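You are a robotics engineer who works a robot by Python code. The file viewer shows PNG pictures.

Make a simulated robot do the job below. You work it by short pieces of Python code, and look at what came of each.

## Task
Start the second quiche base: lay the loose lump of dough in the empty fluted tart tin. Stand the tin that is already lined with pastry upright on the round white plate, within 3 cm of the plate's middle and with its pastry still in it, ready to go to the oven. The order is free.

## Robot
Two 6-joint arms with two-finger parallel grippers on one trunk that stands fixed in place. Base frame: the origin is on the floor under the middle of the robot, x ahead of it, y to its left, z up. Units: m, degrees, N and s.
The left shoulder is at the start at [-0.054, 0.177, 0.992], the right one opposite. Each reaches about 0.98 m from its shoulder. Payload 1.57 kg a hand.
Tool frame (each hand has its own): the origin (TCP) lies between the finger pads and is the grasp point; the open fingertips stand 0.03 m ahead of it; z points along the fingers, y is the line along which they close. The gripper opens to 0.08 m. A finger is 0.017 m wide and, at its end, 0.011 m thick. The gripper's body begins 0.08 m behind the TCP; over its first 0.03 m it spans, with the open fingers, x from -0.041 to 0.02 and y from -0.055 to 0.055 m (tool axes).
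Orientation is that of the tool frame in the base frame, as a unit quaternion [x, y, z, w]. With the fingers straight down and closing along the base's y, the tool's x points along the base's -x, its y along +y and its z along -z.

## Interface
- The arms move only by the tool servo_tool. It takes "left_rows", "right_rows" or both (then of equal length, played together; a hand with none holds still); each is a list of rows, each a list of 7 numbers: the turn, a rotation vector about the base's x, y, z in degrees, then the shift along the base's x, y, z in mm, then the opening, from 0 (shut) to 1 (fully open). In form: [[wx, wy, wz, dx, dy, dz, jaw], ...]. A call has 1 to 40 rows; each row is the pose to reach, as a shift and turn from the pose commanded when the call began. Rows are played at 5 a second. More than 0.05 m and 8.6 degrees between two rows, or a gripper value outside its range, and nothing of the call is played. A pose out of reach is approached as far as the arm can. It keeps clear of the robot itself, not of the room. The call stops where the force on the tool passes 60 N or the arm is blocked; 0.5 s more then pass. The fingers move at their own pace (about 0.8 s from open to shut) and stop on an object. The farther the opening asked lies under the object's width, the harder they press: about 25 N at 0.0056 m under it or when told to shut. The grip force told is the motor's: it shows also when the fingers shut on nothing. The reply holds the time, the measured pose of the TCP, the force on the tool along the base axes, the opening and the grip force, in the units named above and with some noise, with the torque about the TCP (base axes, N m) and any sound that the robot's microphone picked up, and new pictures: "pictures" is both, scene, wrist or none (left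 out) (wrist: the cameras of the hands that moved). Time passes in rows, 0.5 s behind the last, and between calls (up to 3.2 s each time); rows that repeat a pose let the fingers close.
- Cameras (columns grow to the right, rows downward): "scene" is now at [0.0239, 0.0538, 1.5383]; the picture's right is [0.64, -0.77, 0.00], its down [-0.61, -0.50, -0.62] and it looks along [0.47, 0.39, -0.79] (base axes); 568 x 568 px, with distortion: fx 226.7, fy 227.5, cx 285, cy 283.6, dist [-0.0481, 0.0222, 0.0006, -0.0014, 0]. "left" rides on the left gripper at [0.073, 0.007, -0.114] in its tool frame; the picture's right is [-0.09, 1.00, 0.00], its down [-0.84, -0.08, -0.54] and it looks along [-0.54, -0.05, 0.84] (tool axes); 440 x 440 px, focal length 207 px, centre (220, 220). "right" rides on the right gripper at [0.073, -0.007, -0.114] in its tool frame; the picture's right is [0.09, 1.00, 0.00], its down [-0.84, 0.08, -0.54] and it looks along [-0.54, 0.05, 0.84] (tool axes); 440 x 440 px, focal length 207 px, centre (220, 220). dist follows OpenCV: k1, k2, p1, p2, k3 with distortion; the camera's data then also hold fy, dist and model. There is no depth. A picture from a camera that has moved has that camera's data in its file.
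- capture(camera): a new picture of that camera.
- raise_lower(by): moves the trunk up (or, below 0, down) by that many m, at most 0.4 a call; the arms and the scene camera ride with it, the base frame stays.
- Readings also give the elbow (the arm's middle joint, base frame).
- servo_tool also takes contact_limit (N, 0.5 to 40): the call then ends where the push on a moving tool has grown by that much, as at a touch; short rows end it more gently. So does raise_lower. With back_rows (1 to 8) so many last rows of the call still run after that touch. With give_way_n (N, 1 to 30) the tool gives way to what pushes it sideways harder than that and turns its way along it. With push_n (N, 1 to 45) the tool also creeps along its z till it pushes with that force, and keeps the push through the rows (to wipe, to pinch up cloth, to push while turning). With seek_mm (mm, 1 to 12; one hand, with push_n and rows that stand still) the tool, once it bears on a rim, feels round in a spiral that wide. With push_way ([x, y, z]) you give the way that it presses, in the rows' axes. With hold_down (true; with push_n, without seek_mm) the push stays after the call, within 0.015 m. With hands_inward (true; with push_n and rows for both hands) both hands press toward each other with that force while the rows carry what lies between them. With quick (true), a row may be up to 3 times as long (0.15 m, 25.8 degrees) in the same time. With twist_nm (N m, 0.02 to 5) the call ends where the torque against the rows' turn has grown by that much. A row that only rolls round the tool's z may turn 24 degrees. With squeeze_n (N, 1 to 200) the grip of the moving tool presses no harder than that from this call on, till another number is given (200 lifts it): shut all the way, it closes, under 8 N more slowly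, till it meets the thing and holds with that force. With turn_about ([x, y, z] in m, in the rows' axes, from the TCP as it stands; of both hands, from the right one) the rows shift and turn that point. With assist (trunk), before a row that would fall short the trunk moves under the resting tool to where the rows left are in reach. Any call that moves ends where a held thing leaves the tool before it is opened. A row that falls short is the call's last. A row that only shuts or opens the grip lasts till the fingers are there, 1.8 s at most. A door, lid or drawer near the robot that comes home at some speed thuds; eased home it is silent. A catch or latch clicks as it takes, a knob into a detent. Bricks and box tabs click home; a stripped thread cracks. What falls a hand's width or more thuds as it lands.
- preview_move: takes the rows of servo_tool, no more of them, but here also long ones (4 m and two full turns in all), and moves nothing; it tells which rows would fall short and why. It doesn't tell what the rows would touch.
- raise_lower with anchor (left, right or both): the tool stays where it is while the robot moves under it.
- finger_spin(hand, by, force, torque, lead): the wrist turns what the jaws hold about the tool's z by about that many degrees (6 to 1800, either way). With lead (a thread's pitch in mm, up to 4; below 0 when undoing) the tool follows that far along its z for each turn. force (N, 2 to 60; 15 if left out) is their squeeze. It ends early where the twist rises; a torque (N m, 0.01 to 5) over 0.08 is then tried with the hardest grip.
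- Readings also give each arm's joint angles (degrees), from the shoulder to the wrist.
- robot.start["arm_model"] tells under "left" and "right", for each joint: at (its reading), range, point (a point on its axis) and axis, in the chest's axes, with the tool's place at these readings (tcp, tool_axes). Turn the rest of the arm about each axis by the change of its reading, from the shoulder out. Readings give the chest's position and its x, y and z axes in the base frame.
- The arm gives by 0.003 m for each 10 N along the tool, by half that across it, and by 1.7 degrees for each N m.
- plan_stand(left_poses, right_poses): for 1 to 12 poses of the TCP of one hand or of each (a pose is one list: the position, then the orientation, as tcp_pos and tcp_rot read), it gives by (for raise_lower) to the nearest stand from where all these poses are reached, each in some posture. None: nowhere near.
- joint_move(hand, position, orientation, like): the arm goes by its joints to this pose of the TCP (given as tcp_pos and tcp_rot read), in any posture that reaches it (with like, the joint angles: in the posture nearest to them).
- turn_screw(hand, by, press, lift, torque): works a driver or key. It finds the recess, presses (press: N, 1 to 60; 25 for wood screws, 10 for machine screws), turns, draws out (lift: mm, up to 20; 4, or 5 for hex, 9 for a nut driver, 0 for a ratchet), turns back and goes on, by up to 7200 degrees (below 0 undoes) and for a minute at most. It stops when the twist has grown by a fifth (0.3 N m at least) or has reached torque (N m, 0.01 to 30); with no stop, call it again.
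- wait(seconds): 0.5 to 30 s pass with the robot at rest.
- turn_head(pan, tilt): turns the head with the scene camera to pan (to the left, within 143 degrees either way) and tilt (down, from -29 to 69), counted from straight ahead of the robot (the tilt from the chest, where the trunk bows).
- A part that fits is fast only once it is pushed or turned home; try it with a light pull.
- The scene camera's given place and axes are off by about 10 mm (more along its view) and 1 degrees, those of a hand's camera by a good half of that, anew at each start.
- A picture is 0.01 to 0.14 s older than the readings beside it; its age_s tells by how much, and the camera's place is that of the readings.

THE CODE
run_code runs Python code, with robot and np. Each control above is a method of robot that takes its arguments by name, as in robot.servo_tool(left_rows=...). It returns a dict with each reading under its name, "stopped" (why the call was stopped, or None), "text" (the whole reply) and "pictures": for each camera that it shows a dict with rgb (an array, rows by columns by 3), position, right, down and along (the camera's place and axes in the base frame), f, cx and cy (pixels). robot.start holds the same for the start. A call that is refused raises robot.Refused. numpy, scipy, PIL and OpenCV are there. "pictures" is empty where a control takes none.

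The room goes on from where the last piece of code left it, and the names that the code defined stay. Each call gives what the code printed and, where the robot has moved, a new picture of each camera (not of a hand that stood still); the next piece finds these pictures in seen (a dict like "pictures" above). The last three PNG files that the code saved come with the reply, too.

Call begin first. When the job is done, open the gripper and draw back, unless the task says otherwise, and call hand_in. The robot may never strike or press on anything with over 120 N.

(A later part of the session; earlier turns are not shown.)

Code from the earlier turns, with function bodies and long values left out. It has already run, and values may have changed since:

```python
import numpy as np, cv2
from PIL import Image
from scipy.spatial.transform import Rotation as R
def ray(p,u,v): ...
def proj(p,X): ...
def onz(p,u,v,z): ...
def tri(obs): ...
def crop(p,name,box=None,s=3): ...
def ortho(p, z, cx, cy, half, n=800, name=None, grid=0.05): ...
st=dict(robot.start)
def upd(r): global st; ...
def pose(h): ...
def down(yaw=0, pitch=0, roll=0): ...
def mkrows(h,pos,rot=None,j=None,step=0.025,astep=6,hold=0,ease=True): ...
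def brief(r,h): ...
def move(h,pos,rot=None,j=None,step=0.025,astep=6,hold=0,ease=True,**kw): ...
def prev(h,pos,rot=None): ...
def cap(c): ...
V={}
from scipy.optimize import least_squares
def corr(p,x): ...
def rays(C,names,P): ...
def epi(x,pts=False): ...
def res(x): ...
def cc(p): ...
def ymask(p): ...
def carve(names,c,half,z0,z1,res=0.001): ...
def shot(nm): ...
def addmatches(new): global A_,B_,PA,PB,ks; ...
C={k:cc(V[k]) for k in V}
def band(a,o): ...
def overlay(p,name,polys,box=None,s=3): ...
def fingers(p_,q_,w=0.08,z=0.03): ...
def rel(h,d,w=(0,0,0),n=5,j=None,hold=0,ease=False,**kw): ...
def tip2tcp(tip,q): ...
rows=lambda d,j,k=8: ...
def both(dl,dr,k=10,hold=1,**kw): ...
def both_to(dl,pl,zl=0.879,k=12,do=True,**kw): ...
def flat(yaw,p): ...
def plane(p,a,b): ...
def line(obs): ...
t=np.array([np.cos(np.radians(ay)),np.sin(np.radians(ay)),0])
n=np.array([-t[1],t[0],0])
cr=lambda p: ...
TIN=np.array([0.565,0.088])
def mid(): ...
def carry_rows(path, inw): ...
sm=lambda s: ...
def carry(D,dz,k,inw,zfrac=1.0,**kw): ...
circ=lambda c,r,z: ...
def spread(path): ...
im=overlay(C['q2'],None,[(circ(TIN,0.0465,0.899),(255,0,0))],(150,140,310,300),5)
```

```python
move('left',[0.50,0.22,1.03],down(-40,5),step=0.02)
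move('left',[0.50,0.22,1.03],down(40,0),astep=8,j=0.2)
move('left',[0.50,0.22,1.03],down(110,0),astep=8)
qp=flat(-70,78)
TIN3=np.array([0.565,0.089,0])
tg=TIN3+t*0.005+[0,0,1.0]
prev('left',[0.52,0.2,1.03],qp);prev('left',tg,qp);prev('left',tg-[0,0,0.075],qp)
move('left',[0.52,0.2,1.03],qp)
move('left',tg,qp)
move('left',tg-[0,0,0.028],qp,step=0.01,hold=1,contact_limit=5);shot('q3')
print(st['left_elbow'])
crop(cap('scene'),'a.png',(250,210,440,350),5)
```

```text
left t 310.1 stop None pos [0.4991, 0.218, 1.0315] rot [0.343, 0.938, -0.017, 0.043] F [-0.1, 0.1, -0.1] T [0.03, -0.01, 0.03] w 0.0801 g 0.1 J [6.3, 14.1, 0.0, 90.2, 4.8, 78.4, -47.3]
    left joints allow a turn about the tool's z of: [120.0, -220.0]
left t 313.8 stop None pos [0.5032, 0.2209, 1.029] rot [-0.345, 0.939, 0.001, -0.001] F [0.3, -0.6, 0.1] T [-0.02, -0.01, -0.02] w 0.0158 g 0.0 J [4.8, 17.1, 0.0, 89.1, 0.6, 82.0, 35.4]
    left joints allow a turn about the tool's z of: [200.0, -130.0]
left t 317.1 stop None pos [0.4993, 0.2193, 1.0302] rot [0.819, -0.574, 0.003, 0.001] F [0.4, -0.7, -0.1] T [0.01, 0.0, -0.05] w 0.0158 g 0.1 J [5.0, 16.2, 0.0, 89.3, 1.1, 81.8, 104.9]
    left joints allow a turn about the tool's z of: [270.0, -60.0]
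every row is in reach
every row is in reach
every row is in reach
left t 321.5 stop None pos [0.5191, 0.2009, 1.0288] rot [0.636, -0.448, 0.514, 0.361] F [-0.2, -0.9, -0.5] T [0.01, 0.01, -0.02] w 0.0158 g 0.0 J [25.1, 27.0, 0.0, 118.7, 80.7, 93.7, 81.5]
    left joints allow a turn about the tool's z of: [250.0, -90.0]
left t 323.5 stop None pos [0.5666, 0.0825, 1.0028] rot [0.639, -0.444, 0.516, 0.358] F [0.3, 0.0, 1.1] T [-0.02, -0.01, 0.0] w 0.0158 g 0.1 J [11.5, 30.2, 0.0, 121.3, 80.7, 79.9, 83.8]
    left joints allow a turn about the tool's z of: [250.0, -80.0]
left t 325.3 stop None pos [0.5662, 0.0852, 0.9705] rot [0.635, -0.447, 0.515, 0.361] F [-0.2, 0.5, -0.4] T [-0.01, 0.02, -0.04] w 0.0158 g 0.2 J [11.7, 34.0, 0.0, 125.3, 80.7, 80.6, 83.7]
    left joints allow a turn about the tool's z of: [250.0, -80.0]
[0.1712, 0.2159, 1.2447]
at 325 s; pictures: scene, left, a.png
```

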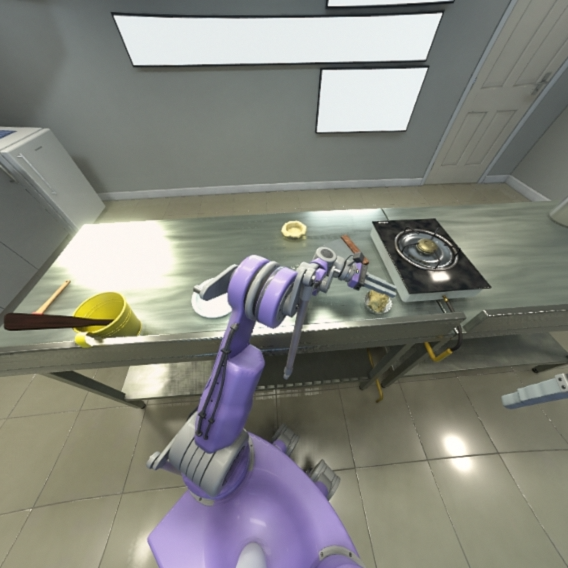

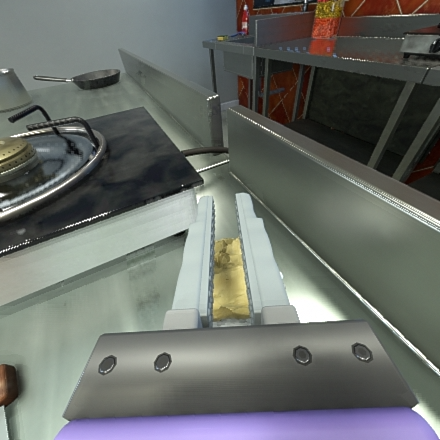

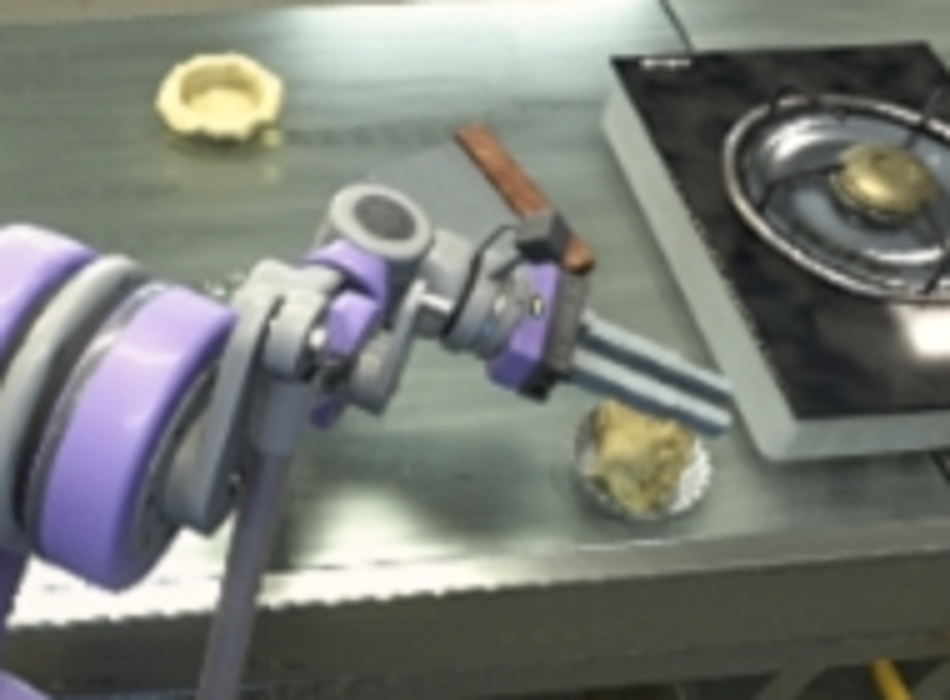

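```python
rel('left',-n*4,n=2)
rel('left',[0,0,-36],n=18,contact_limit=10)
shot('q4');crop(V['q4'],'b.png',(130,160,330,340),4)
crop(cap('scene'),'a.png',(250,210,440,350),5)
```

```text
left t 326.0 stop None pos [0.5627, 0.0848, 0.9717] rot [0.636, -0.447, 0.515, 0.361] F [0.3, 0.0, -0.5] T [-0.05, 0.0, 0.02] w 0.0158 g 0.1 J [11.7, 33.5, 0.0, 125.8, 80.7, 80.5, 83.7]
    left joints allow a turn about the tool's z of: [250.0, -80.0]
left t 329.9 stop None pos [0.5642, 0.0828, 0.9355] rot [0.636, -0.447, 0.515, 0.361] F [-0.4, -0.3, 3.3] T [-0.02, 0.04, -0.01] w 0.0161 g 0.6 J [11.5, 37.8, 0.0, 130.3, 80.7, 80.4, 83.7]
    left joints allow a turn about the tool's z of: [250.0, -80.0]
at 330 s; pictures: scene, left, b.png, a.png
```

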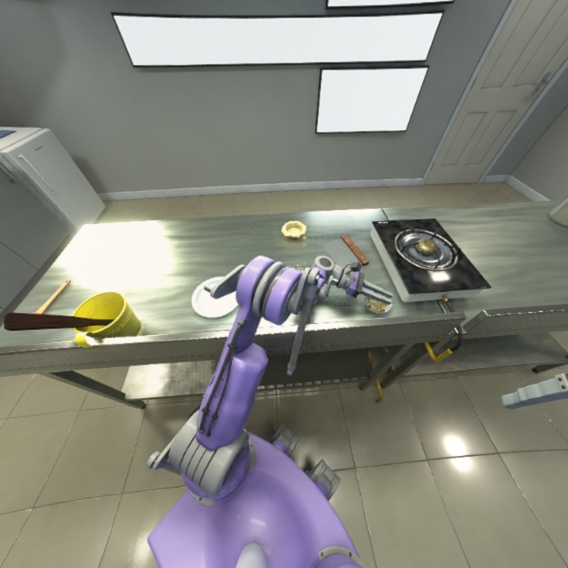

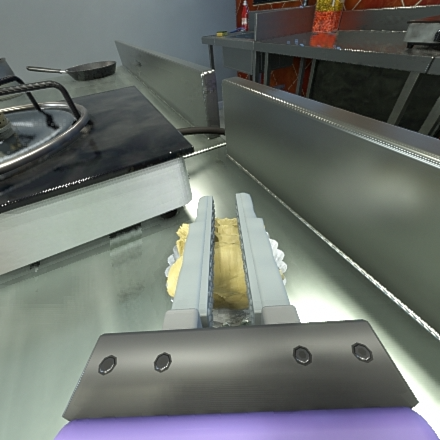

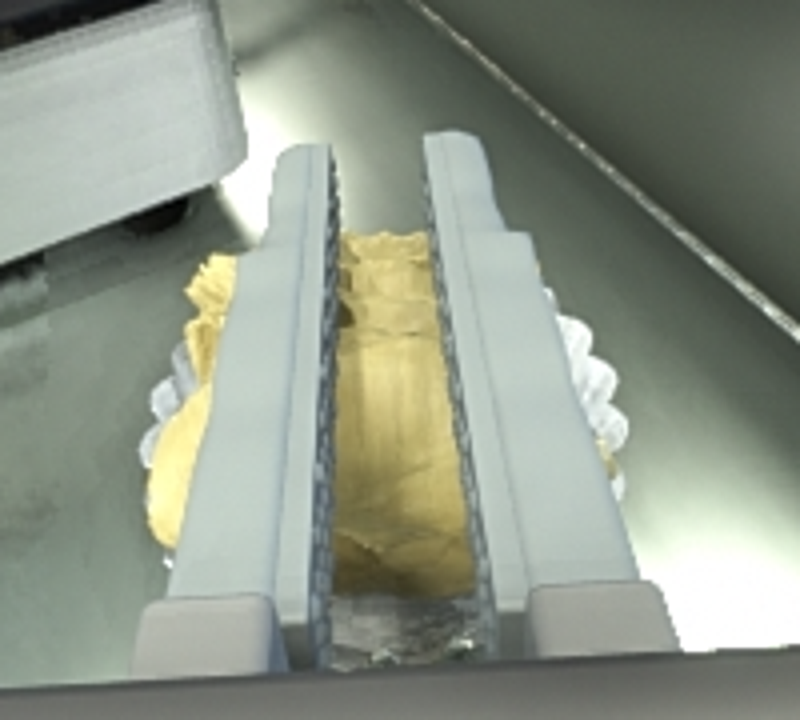

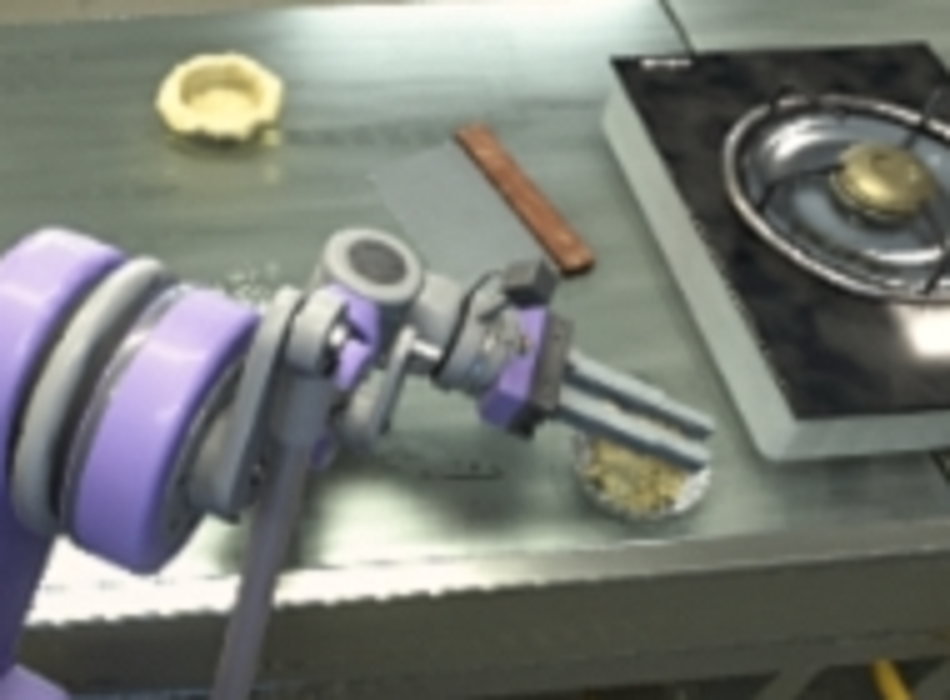

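```python
rel('left',-n*1.5+[0,0,-8],n=6,contact_limit=10)
rel('left',[0,0,20],n=6,ease=True);shot('q5')
rel('left',[0,0,60],n=6,ease=True)
move('left',[0.54,0.13,1.04],down(110,0),j=1.0)
move('left',[0.555,0.115,1.03],down(110,0),hold=2);shot('q6')
move('left',[0.56,0.10,1.04],down(10),hold=2,astep=8);shot('q7')
move('left',[0.505,0.17,1.0],down(-52,20),astep=8)
move('left',[0.495,0.175,0.93],down(-52,35),hold=2,step=0.015);shot('q8')
Image.fromarray(np.hstack([ortho(C[k],0.90,0.565,0.088,0.07,500,grid=0.02) for k in ('q6','q7')])).save('a.png')
im=overlay(C['q8'],None,[(circ(TIN,0.0465,0.899),(255,0,0))],(150,140,310,300),5);Image.fromarray(im[::-1,::-1]).save('b.png')
```

```text
left t 331.5 stop None pos [0.5616, 0.083, 0.9268] rot [0.635, -0.448, 0.515, 0.361] F [-0.1, -0.2, 6.4] T [0.05, -0.02, 0.0] w 0.0162 g 0.4 J [11.4, 38.7, 0.0, 131.6, 80.7, 80.3, 83.7]
    left joints allow a turn about the tool's z of: [250.0, -80.0]
left t 333.1 stop None pos [0.5617, 0.0838, 0.9477] rot [0.636, -0.448, 0.515, 0.361] F [0.1, 0.5, -0.3] T [0.03, -0.01, -0.01] w 0.0161 g 0.1 J [11.6, 36.2, 0.0, 129.0, 80.7, 80.5, 83.7]
    left joints allow a turn about the tool's z of: [250.0, -80.0]
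left t 334.6 stop None pos [0.5636, 0.0845, 1.0063] rot [0.636, -0.448, 0.515, 0.361] F [0.3, -0.3, -0.9] T [0.0, -0.01, 0.01] w 0.0161 g 0.1 J [11.7, 29.7, 0.0, 120.7, 80.6, 80.6, 83.7]
    left joints allow a turn about the tool's z of: [250.0, -80.0]
left t 338.9 stop None pos [0.5379, 0.1305, 1.0384] rot [0.819, -0.574, 0.002, 0.003] F [-0.6, 0.6, -0.3] T [-0.02, 0.04, -0.02] w 0.0797 g 0.1 J [-4.7, 23.1, 0.0, 84.1, -0.3, 81.8, 114.7]
    left joints allow a turn about the tool's z of: [280.0, -50.0]
left t 339.8 stop None pos [0.5564, 0.1154, 1.03] rot [0.819, -0.574, -0.001, -0.002] F [0.1, -0.4, 0.3] T [0.0, 0.02, 0.0] w 0.0797 g 0.1 J [-6.2, 26.9, 0.0, 83.6, -1.2, 81.8, 116.3]
    left joints allow a turn about the tool's z of: [280.0, -50.0]
left t 344.1 stop None pos [0.5596, 0.0979, 1.0421] rot [-0.09, 0.996, 0.001, -0.001] F [-0.2, 0.9, -0.3] T [0.0, -0.02, 0.0] w 0.0797 g 0.0 J [-7.9, 28.3, 0.0, 80.6, -1.1, 82.0, 18.3]
    left joints allow a turn about the tool's z of: [190.0, -150.0]
left t 347.2 stop None pos [0.5064, 0.1713, 0.999] rot [0.432, 0.885, -0.078, 0.156] F [-0.9, -0.5, 0.1] T [-0.01, -0.01, -0.03] w 0.0797 g 0.0 J [6.6, 11.6, 0.0, 99.5, 19.1, 72.2, -62.9]
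    left joints allow a turn about the tool's z of: [110.0, -230.0]
left t 349.3 stop None pos [0.494, 0.1753, 0.9298] rot [0.419, 0.856, -0.13, 0.273] F [1.0, 0.6, -0.2] T [0.04, 0.01, 0.03] w 0.0797 g 0.1 J [12.2, 13.5, 0.0, 118.4, 35.4, 68.6, -73.3]
    left joints allow a turn about the tool's z of: [100.0, -240.0]
at 349 s; pictures: scene, left, a.png, b.png
```

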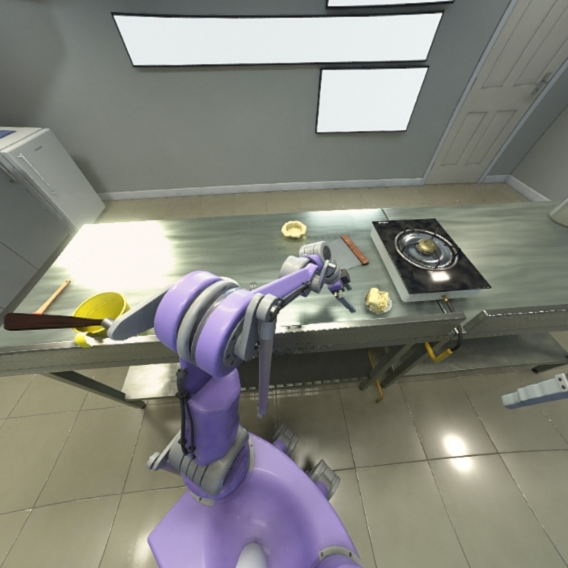

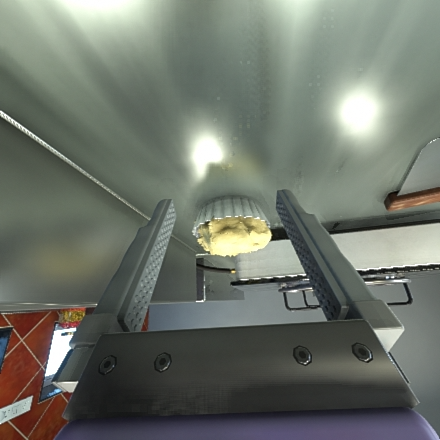

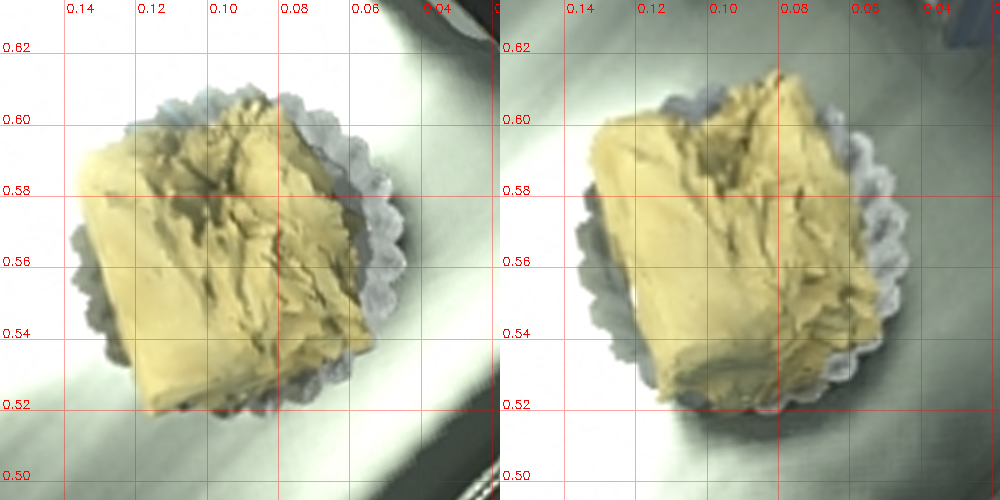

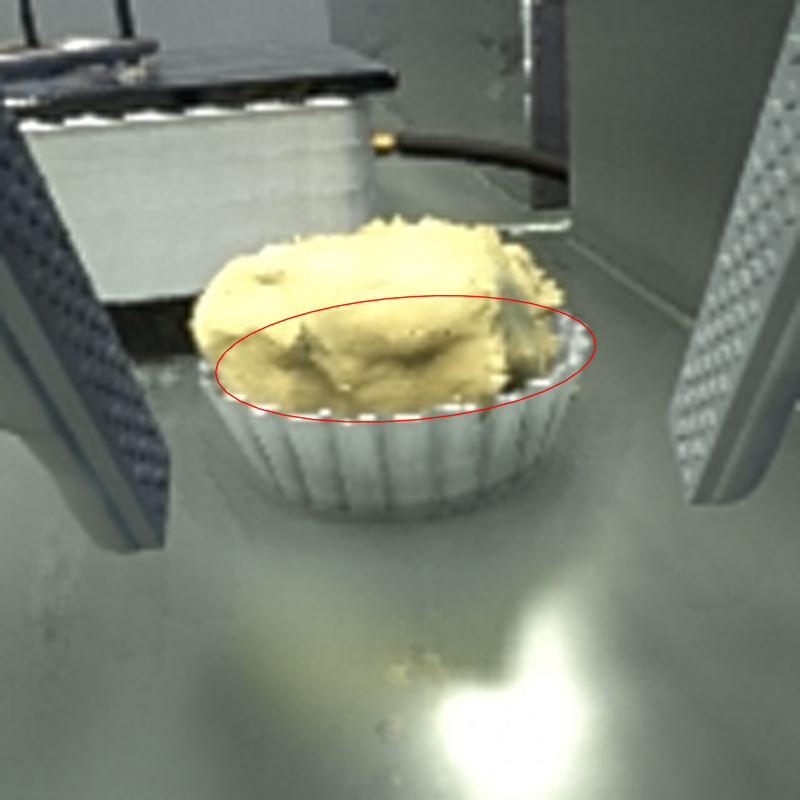

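```python
move('left',[0.48,0.22,1.02],down(-30,10))
move('left',[0.56,0.49,0.99],down(27,25),step=0.03)
move('left',[0.585,0.508,0.935],down(27,45),step=0.015)
move('left',[0.59,0.51,0.908],down(27,47),step=0.008,hold=2);shot('r0')
move('left',[0.59,0.50,0.94],down(45,45),step=0.015)
move('left',[0.625,0.468,0.93],down(57,45),step=0.015)
move('left',[0.625,0.468,0.908],down(57,47),step=0.008,hold=2);shot('r1')
move('left',[0.585,0.508,0.95],down(27,40),step=0.02)
move('left',[0.575,0.558,0.935],down(0,45),step=0.02)
move('left',[0.575,0.558,0.908],down(0,47),step=0.008,hold=2);shot('r2')
for k,f in (('r0','a.png'),('r1','b.png'),('r2','c.png')):
    im=overlay(C[k],None,[],(150,150,310,260),6);Image.fromarray(im[::-1,::-1]).save(f)
```

```text
left t 351.4 stop None pos [0.477, 0.2182, 1.0201] rot [0.256, 0.963, -0.024, 0.081] F [-0.4, -0.7, 0.5] T [0.01, 0.01, 0.02] w 0.0797 g 0.0 J [7.7, 8.2, 0.0, 94.7, 7.5, 74.4, -38.9]
    left joints allow a turn about the tool's z of: [130.0, -210.0]
left t 354.8 stop None pos [0.5631, 0.4913, 0.9923] rot [-0.225, 0.95, 0.051, 0.211] F [0.1, 0.2, 0.1] T [-0.02, 0.02, -0.02] w 0.0797 g 0.1 J [28.6, 26.9, 0.0, 96.1, 5.0, 57.8, -2.6]
    left joints allow a turn about the tool's z of: [170.0, -170.0]
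left t 356.6 stop None pos [0.5825, 0.5097, 0.9339] rot [-0.215, 0.899, 0.09, 0.372] F [-0.1, -0.7, -0.1] T [0.0, 0.0, 0.0] w 0.0797 g 0.0 J [28.5, 27.9, 0.0, 115.5, 5.6, 38.0, -2.6]
    left joints allow a turn about the tool's z of: [170.0, -170.0]
left t 358.3 stop None pos [0.5913, 0.5082, 0.9078] rot [-0.216, 0.892, 0.094, 0.385] F [0.5, 0.0, 0.5] T [0.03, 0.0, -0.01] w 0.0797 g 0.1 J [27.9, 31.2, 0.0, 119.6, 5.2, 36.1, -1.8]
    left joints allow a turn about the tool's z of: [170.0, -170.0]
left t 359.8 stop None pos [0.5904, 0.5003, 0.9393] rot [-0.355, 0.852, 0.146, 0.357] F [-0.5, 0.3, 0.1] T [0.0, 0.01, 0.01] w 0.0797 g 0.1 J [22.5, 28.7, 0.0, 113.3, -20.5, 41.8, 34.4]
    left joints allow a turn about the tool's z of: [200.0, -130.0]
left t 361.2 stop None pos [0.624, 0.4681, 0.9298] rot [-0.441, 0.812, 0.181, 0.337] F [-0.5, -0.5, 0.3] T [0.02, -0.02, 0.01] w 0.0797 g 0.1 J [15.7, 35.0, 0.0, 109.2, -34.0, 51.2, 56.4]
    left joints allow a turn about the tool's z of: [220.0, -110.0]
left t 362.7 stop None pos [0.6252, 0.4674, 0.9076] rot [-0.439, 0.806, 0.192, 0.347] F [-0.6, -0.6, 0.1] T [-0.04, 0.0, 0.02] w 0.0797 g 0.1 J [15.1, 37.1, 0.0, 113.1, -36.8, 51.1, 58.5]
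    left joints allow a turn about the tool's z of: [230.0, -110.0]
left t 364.7 stop None pos [0.5864, 0.5079, 0.9516] rot [-0.218, 0.914, 0.078, 0.334] F [-0.5, 0.5, 0.7] T [-0.03, 0.02, -0.01] w 0.0797 g 0.1 J [28.6, 27.8, 0.0, 109.4, 6.0, 42.7, -3.0]
    left joints allow a turn about the tool's z of: [170.0, -170.0]
left t 366.6 stop None pos [0.5752, 0.557, 0.9327] rot [0.002, 0.924, -0.001, 0.381] F [-0.1, 0.2, 0.4] T [-0.02, 0.01, 0.0] w 0.0797 g 0.0 J [40.0, 35.4, 0.0, 111.6, 40.6, 52.4, -54.6]
    left joints allow a turn about the tool's z of: [110.0, -220.0]
left t 368.0 stop None pos [0.5747, 0.5599, 0.9094] rot [-0.001, 0.917, 0.002, 0.4] F [-0.2, 0.1, 0.2] T [-0.02, 0.01, 0.01] w 0.0797 g 0.0 J [40.1, 37.4, 0.0, 116.3, 42.6, 50.8, -55.8]
    left joints allow a turn about the tool's z of: [110.0, -220.0]
at 368 s; pictures: scene, left, a.png, b.png, c.png
```

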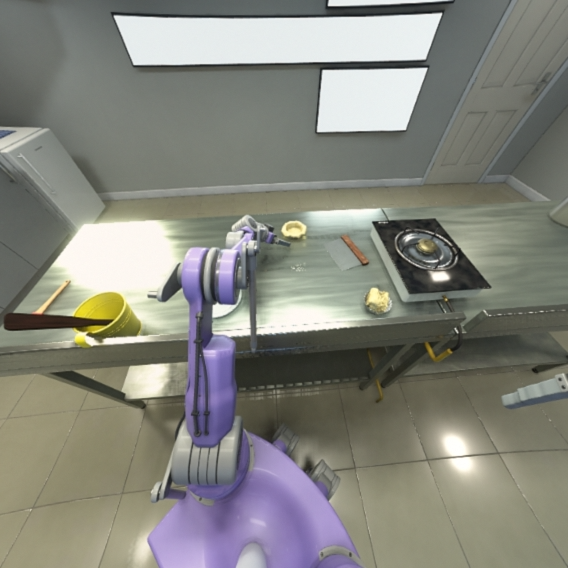

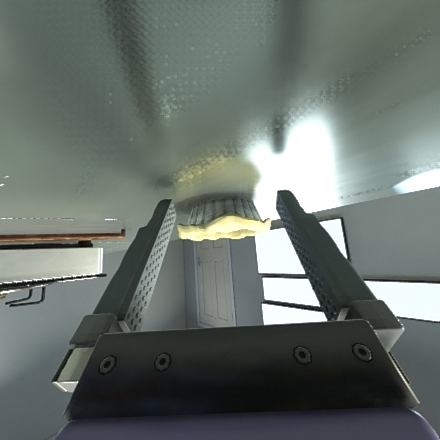

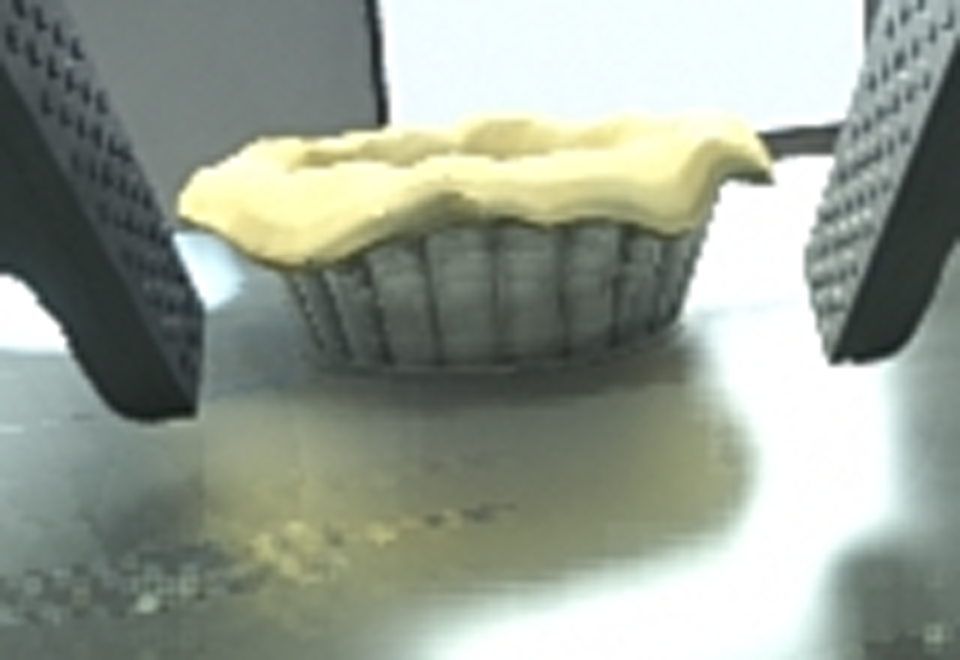

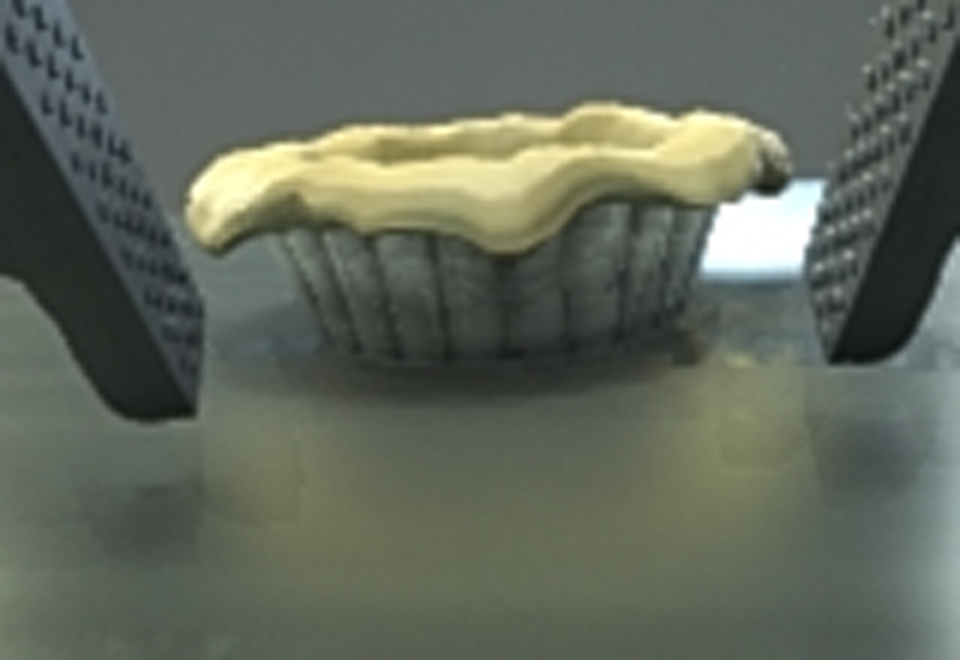

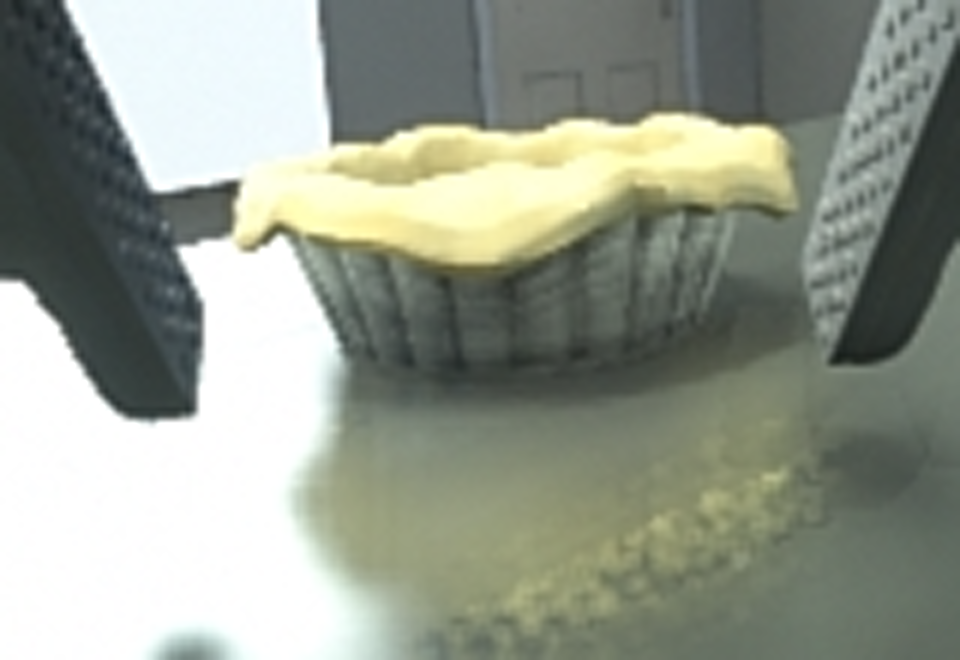

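```python
fl=lambda U,Vv:(150+(959-U+0.5)/6-0.5,150+(659-Vv+0.5)/6-0.5)
obs={'r0':[(285,272),(322,362),(720,185),(678,322)],'r1':[(275,235),(325,345),(713,210),(683,312)],'r2':[(292,235),(343,352),(733,213),(708,312)]}
ss=np.linspace(0.1,0.3,400)
def f(x):
    out=[]
    for k,ps in obs.items():
        for P in ps:
            o,d=ray(C[k],*fl(*P));Xs=o+ss[:,None]*d
            out.append((np.linalg.norm(Xs[:,:2]-x[:2],axis=1)-(x[2]+x[3]*(Xs[:,2]-0.87))).min())
    return out
s=least_squares(f,[0.683,0.558,0.036,0.35],x_scale=[1,1,1,20]);print(s.x,np.round(s.fun,4));LT=s.x[:2].copy();rb,sl=s.x[2:]
def oncone(k,U,Vv,dr=0):
    o,d=ray(C[k],*fl(U,Vv));Xs=o+np.linspace(0.1,0.3,2000)[:,None]*d
    g=np.linalg.norm(Xs[:,:2]-LT,axis=1)-(rb+dr+sl*(Xs[:,2]-0.87));X=Xs[np.argmax(g<0)];return X.round(4),round(np.degrees(np.arctan2(*(X[:2]-LT)[::-1])))
print('bottom',oncone('r0',500,368),oncone('r1',500,360),oncone('r2',520,372))
def pol(X): return 'ang %.0f r %.4f z %.4f'%(np.degrees(np.arctan2(*(X[:2]-LT)[::-1]))%360,np.linalg.norm(X[:2]-LT),X[2])
for nm,o in (('droop',[('r0',305,268),('r2',490,270),('r1',215,252)]),('notch',[('r0',450,198),('r2',638,185),('r1',298,198)]),('droop2',[('r0',675,230),('r1',512,253)])):
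    X,e=tri([(C[k],*fl(U,Vv)) for k,U,Vv in o]);print(nm,pol(X),e)
G2,K2=carve(['l0','l1','l3','l4','l5','l6','r0','r1','r2'],LT,0.075,0.885,0.92)
Pl=G2[K2];an=np.degrees(np.arctan2(Pl[:,1]-LT[1],Pl[:,0]-LT[0]))%360;rr_=np.linalg.norm(Pl[:,:2]-LT,axis=1)
for a in range(120,310,10):
    b=np.abs(an-a)<3
    print(a,' '.join('%3.0f'%(1000*rr_[b&(np.abs(Pl[:,2]-z)<0.0006)].max()) if (b&(np.abs(Pl[:,2]-z)<0.0006)).any() else '  -' for z in np.arange(0.888,0.914,0.002)))
ims=[ortho(C[k],0.902,LT[0],LT[1],0.07,560,grid=0.02) for k in ('l1','l3')]
Image.fromarray(np.hstack(ims)).save('a.png')
```

```text
[0.68415316 0.55746444 0.03641718 0.32309329] [-0.0009 -0.0002  0.0005 -0.0001 -0.0002 -0.     -0.0003 -0.0006  0.0003
  0.0009  0.      0.0005]
bottom (array([0.6512, 0.541 , 0.8715]), -153) (array([0.6625, 0.5274, 0.872 ]), -126) (array([0.6475, 0.5597, 0.8708]), 176)
droop ang 174 r 0.0565 z 0.8933 [0.0006, 0.0003, 0.0004]
notch ang 201 r 0.0543 z 0.9039 [0.0002, 0.0002, 0.0001]
droop2 ang 238 r 0.0564 z 0.8947 [0.0004, 0.0004]
120   -  27  35  41  57  57  56  55  54  39  44  35   -   -
130   -  29  32  38  43  56  57  57  56  43  42  36   -   -
140   -   -  28  33  48  53  58  59  58  56  43  33   -   -
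150   -   -  27  29  52  57  60  59  59  58  47  44  28   -
160   -   -   -  29  58  59  58  59  59  59  58  51  29   -
170   -   -   -  56  59  60  60  60  61  60  60  52  34   -
180   -   -   -   2  58  59  60  60  60  61  61  61  36   -
190   -   -   -   -  14  19  58  60  61  62  63  63  60   -
200   -   -   -   -  15  28  41  52  56  58  59  61  62   -
210   -   -   -   -  17  31  45  57  58  58  60  61  64  59
220   -   -   -   -  23  29  54  56  58  59  61  62  63  48
230   -   -   -  18  20  43  56  58  58  60  60  59  42   -
240   -   -   -  17  22  56  57  58  58  58  56  54  37   -
250   -   -  14  17  22  44  50  52  54  55  52  37  14   -
260   -   -  14  16  27  33  35  41  55  53  52  36   -   -
270   -   -  14  17  22  24  29  54  55  54  41  34   -   -
280   -   -  11  16  18  20  53  53  52  52  38  32   -   -
290   -   -  11  14  43  44  52  52  52  51  37  14   -   -
300   -   -  12  13  45  47  51  51  50  50  33  13   -   -
at 368 s; pictures: a.png
```

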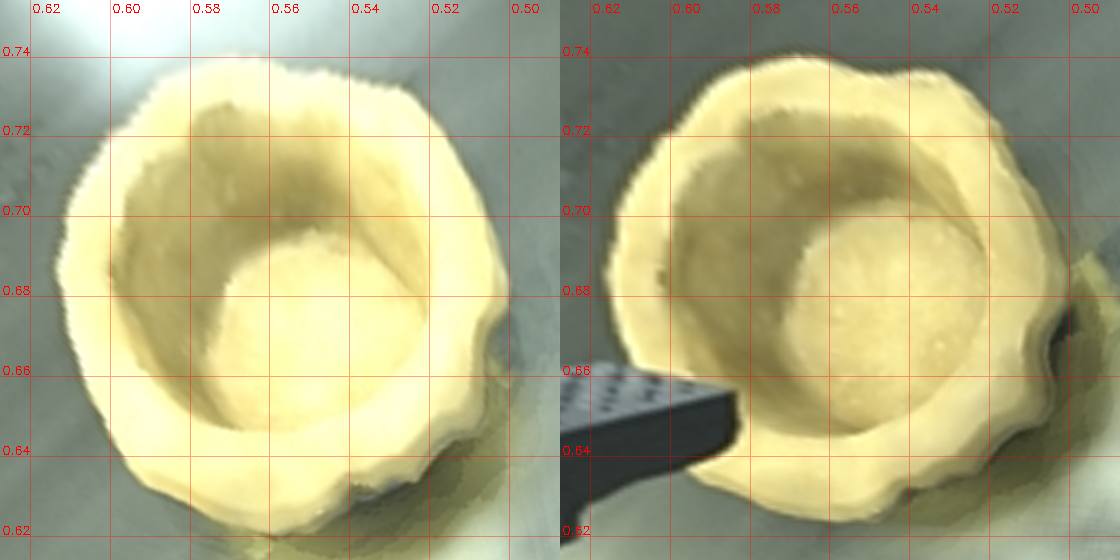

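```python
def edgepts(p,c,r,z,n=72,w=0.008):
    g=cv2.GaussianBlur(cv2.cvtColor(np.asarray(p['rgb']).astype(np.uint8),cv2.COLOR_RGB2GRAY).astype(np.float32),(0,0),0.7)
    return g
pl={'p1':[(292,205),(601,200),(440,20),(447,371),(335,68),(560,78),(340,325),(555,325)],'p2':[(306,255),(622,255),(470,82),(460,418),(352,130),(582,132),(352,372),(585,355)]}
def f(x):
    return [np.linalg.norm(onz(C[k],(U+.5)/2-.5,(W+.5)/2-.5,x[3])[:2]-x[:2])-x[2] for k in pl for U,W in pl[k]]+[np.linalg.norm(onz(C['d0'],60+(U+.5)/3-.5,(W+.5)/3-.5,x[3])[:2]-x[:2])-x[2] for U,W in ((632,335),(1040,225),(895,56),(775,504),(700,160),(960,415))]
s=least_squares(f,[0.23,0.54,0.09,0.89],loss='soft_l1',f_scale=0.001);print(s.x,np.round(s.fun,4));PL=s.x[:2].copy()
Image.fromarray(np.hstack([ortho(C[k],0.875,PL[0],PL[1],0.11,550,grid=0.02) for k in ('p1','p2')])).save('a.png')
PP=41
def pinchq(az,p=PP): return R.from_euler('z',az,degrees=True)*R.from_euler('y',-p,degrees=True)*down(-90)
def dirv(az): return np.array([np.cos(np.radians(az)),np.sin(np.radians(az)),0])
qk=pinchq(22);uu=qk.apply([0,0,1]);nu=dirv(22)*np.cos(np.radians(PP))+[0,0,np.sin(np.radians(PP))]
tipc=np.array([*LT,0.8886])-dirv(22)*0.0343
Gk=tipc-uu*0.03;print(Gk,uu,qk.apply([1,0,0]),qk.apply([0,1,0]))
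move('left',[0.56,0.53,0.99],down(10,35),step=0.02)
prev('left',Gk-uu*0.05,qk);prev('left',Gk,qk);prev('left',Gk+[0,0,0.05],qk)
prev('left',np.array([*PL,Gk[2]+0.005])-dirv(125)*0.054,pinchq(125))
```

```text
[0.22397437 0.54086747 0.08808193 0.89148466] [-0.0007 -0.0005 -0.0005 -0.0008  0.0012 -0.0012 -0.0003  0.0021 -0.0013
  0.0008 -0.0007  0.0002  0.0003  0.0006 -0.001   0.0014  0.0011 -0.0013
 -0.0027  0.0017  0.0003  0.0027]
[0.63410213 0.53724251 0.91124129] [ 0.60828734  0.24576404 -0.75470958] [-3.74606593e-01  9.27183855e-01 -1.11022302e-16] [0.69975454 0.28271918 0.65605903]
left t 369.8 stop None pos [0.5589, 0.5291, 0.9903] rot [-0.083, 0.95, 0.026, 0.301] F [-0.1, -0.1, -0.4] T [0.0, 0.01, 0.04] w 0.0797 g 0.1 J [35.8, 26.6, 0.0, 101.2, 23.4, 52.6, -33.2]
    left joints allow a turn about the tool's z of: [140.0, -200.0]
every row is in reach
every row is in reach
every row is in reach
every row is in reach
at 370 s; pictures: scene, left, a.png
```

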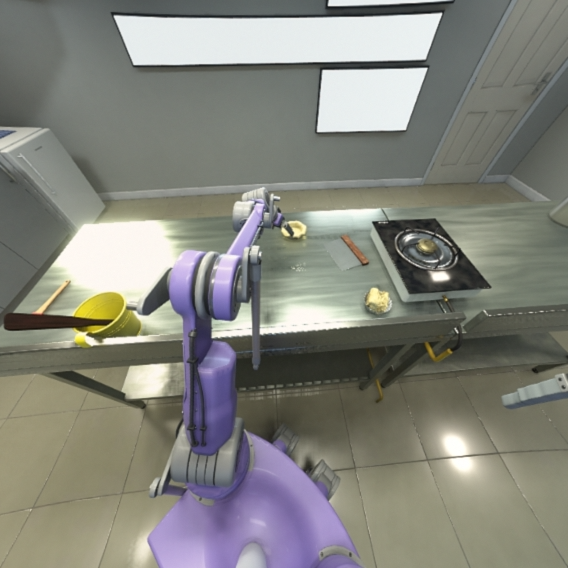

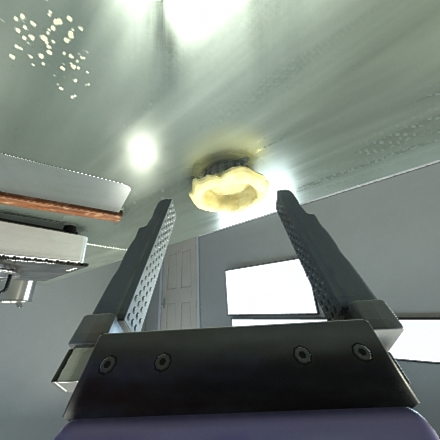

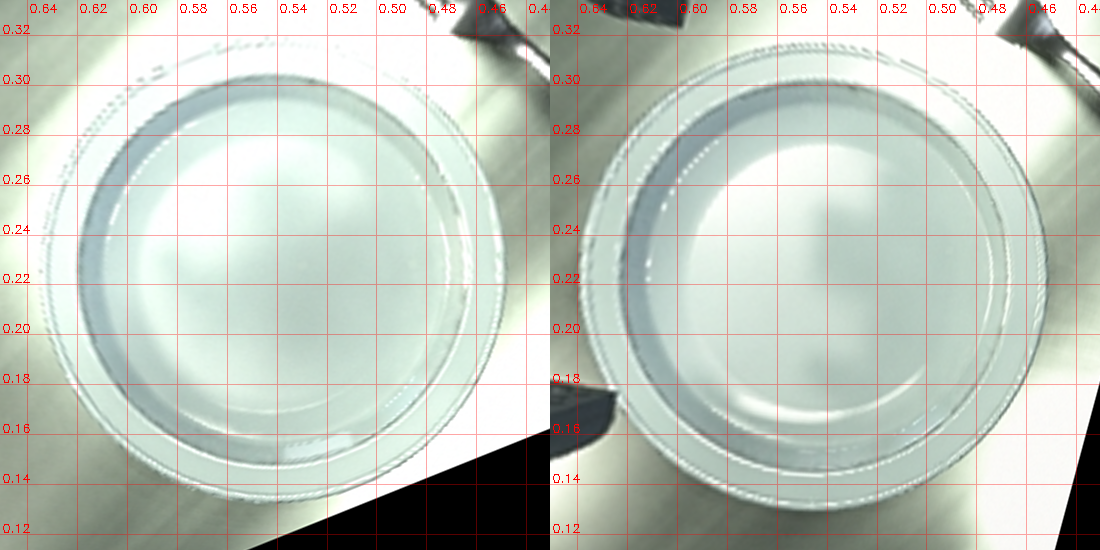

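```python
AZ=24
qk=pinchq(AZ);uu=qk.apply([0,0,1]);nu=qk.apply([0,1,0])
tipc=np.array([*LT,0.8886])-dirv(AZ)*0.0343
Gk=tipc-uu*0.03
move('left',Gk-uu*0.08,qk,j=0.35)
move('left',Gk-uu*0.04,qk,step=0.012,hold=3)
move('left',Gk-uu*0.036,qk,step=0.012,hold=2)
shot('s0')
def fingerprof(p_,q_,w):
    return [([p_+q_.apply([0,sg*y,z]) for y,z in ((w/2,-0.02),(w/2,0.03),(w/2+0.011,0.03),(w/2+0.011,-0.02))],(255,0,0)) for sg in (1,-1)]
overlay(C['s0'],'a.png',fingerprof(Gk,qk,0.028)+[(circ(LT,0.0364,0.871),(0,0,255))],(150,110,350,270),5)
print(Gk-uu*0.036)
```

```text
left t 374.0 stop None pos [0.5895, 0.5147, 0.9724] rot [0.507, 0.788, 0.293, 0.191] F [0.4, -0.1, 0.0] T [0.0, -0.01, -0.04] w 0.028 g 0.0 J [29.9, 27.0, 0.0, 106.3, 9.8, 42.3, -98.5]
    left joints allow a turn about the tool's z of: [70.0, -270.0]
left t 375.7 stop None pos [0.6104, 0.524, 0.9394] rot [0.511, 0.786, 0.292, 0.192] F [0.1, 0.1, 0.5] T [0.02, 0.01, 0.01] w 0.028 g 0.1 J [29.6, 33.0, 0.0, 108.4, 10.0, 42.3, -98.8]
    left joints allow a turn about the tool's z of: [70.0, -270.0]
left t 376.4 stop None pos [0.6122, 0.5264, 0.9392] rot [0.512, 0.783, 0.298, 0.189] F [0.2, -0.7, 0.7] T [0.0, 0.0, -0.02] w 0.028 g 0.1 J [29.5, 33.4, 0.0, 108.4, 9.2, 41.9, -98.6]
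    left joints allow a turn about the tool's z of: [70.0, -270.0]
[0.61326212 0.52590172 0.93841083]
at 376 s; pictures: scene, left, a.png
```

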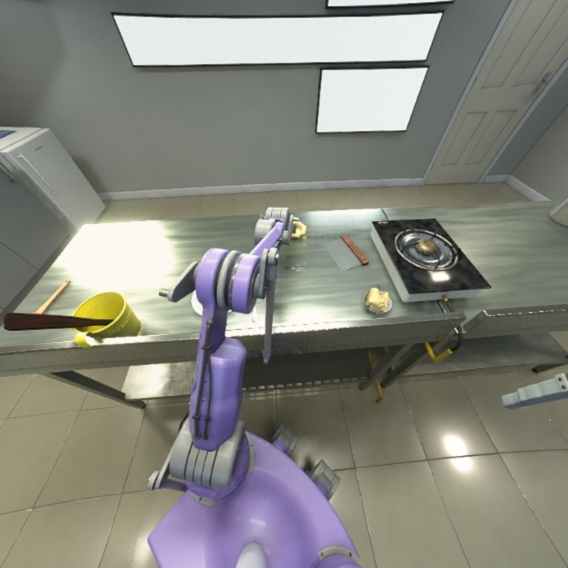

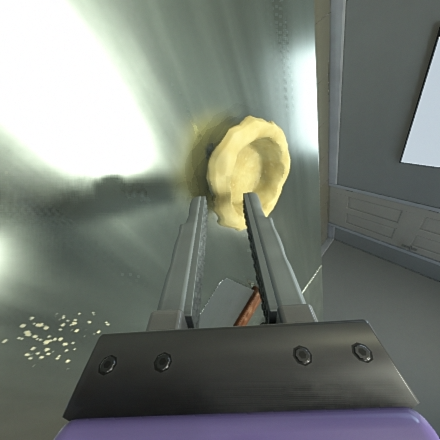

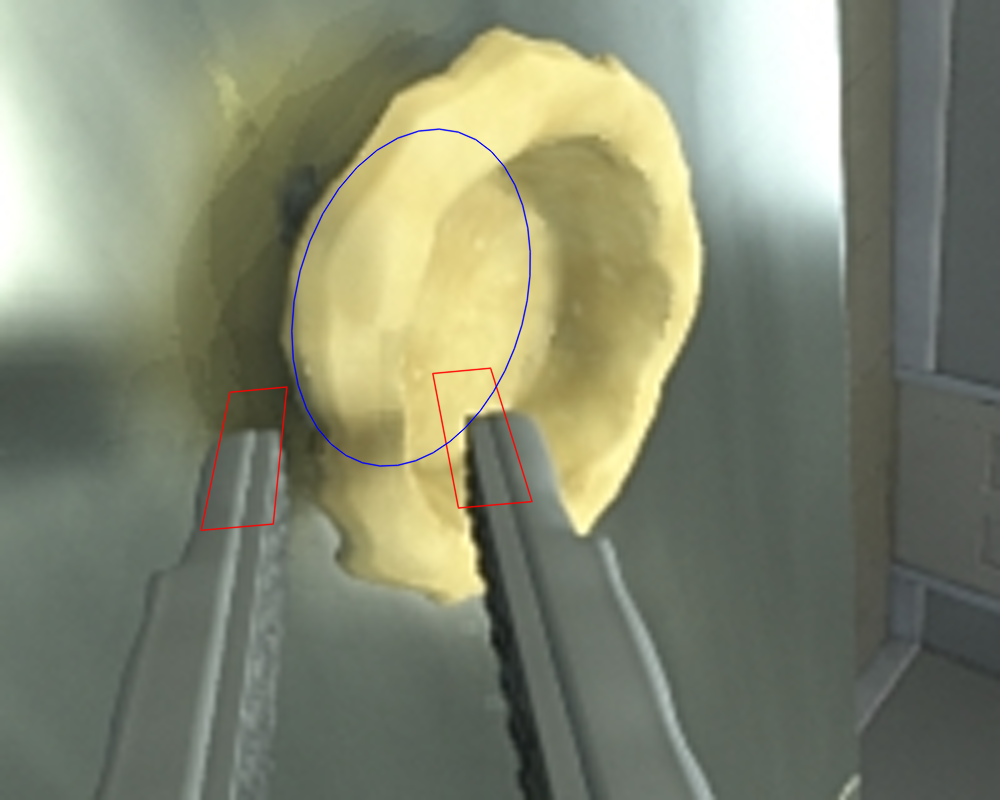

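```python
move('left',Gk-uu*0.012,None,step=0.003,ease=False,contact_limit=3,hold=1)
shot('s1')
move('left',Gk,None,step=0.002,ease=False,contact_limit=3,hold=1)
shot('s2')
Image.fromarray(np.hstack([overlay(C[k],None,[(circ(LT,0.0364,0.871),(0,0,255))],(170,110,320,290),4) for k in ('s1','s2')])).save('a.png')
print(Gk)
```

```text
left t 378.6 stop None pos [0.6283, 0.532, 0.9202] rot [0.512, 0.783, 0.298, 0.189] F [-0.1, 0.6, 0.0] T [0.0, -0.01, -0.03] w 0.028 g 0.0 J [29.1, 37.4, 0.0, 108.9, 8.8, 41.8, -98.0]
    left joints allow a turn about the tool's z of: [70.0, -270.0]
left t 380.2 stop None pos [0.6331, 0.535, 0.9114] rot [0.512, 0.784, 0.298, 0.188] F [0.3, 0.2, 0.3] T [0.01, -0.01, 0.0] w 0.028 g 0.1 J [29.1, 39.1, 0.0, 109.1, 8.8, 41.8, -98.0]
    left joints allow a turn about the tool's z of: [70.0, -270.0]
[0.63483836 0.53550808 0.91124129]
at 380 s; pictures: scene, left, a.png
```

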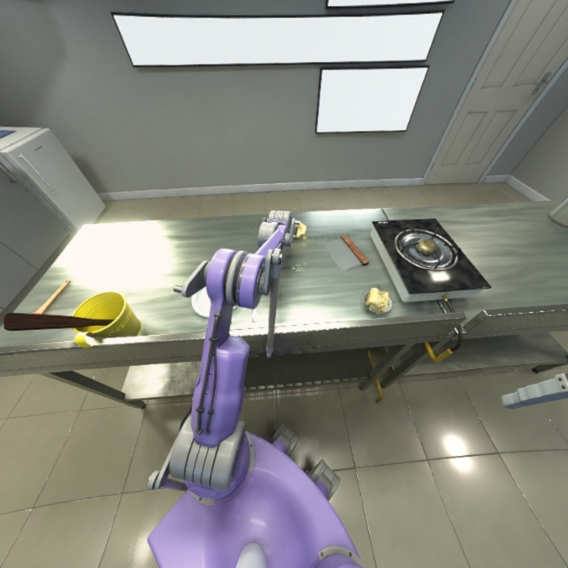

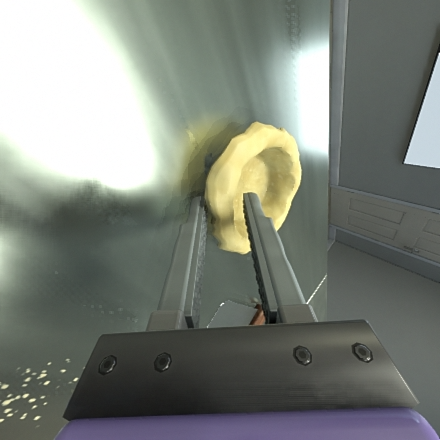

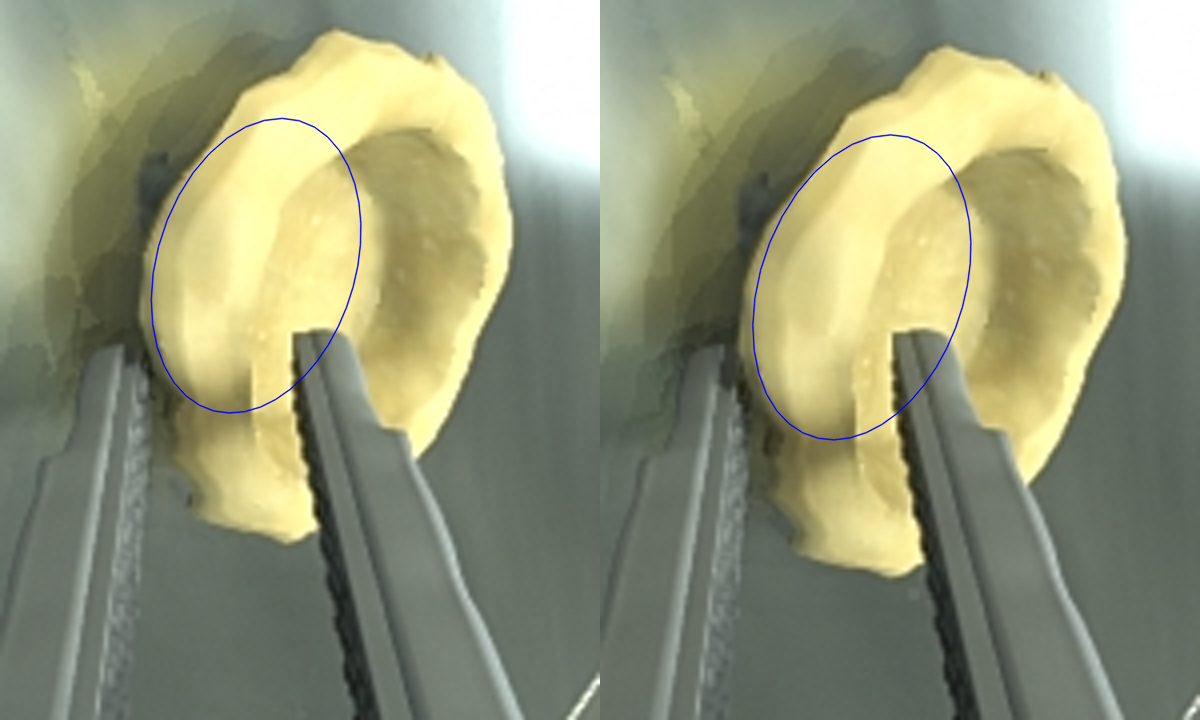

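```python
rel('left',dirv(AZ)*1.5,n=2,contact_limit=3)
rel('left',[0,0,0],n=8,j=0.15,squeeze_n=7)
shot('s3')
Image.fromarray(np.hstack([overlay(C[k],None,[(circ(LT,0.0364,0.871),(0,0,255))],(170,110,320,290),4) for k in ('s2','s3')])).save('a.png')
```

```text
left t 380.8 stop None pos [0.6353, 0.5359, 0.9115] rot [0.512, 0.784, 0.298, 0.188] F [0.2, -0.2, -0.3] T [0.02, 0.02, 0.0] w 0.028 g 0.1 J [29.0, 39.2, 0.0, 108.9, 8.7, 41.8, -97.9]
    left joints allow a turn about the tool's z of: [70.0, -270.0]
left t 383.8 stop None pos [0.6348, 0.5363, 0.9129] rot [0.512, 0.784, 0.298, 0.188] F [0.2, -0.1, 0.9] T [0.0, -0.03, -0.01] w 0.0119 g 0.7 J [29.1, 39.3, 0.0, 108.8, 8.8, 41.9, -98.0]
    left joints allow a turn about the tool's z of: [70.0, -270.0]
at 384 s; pictures: scene, left, a.png
```

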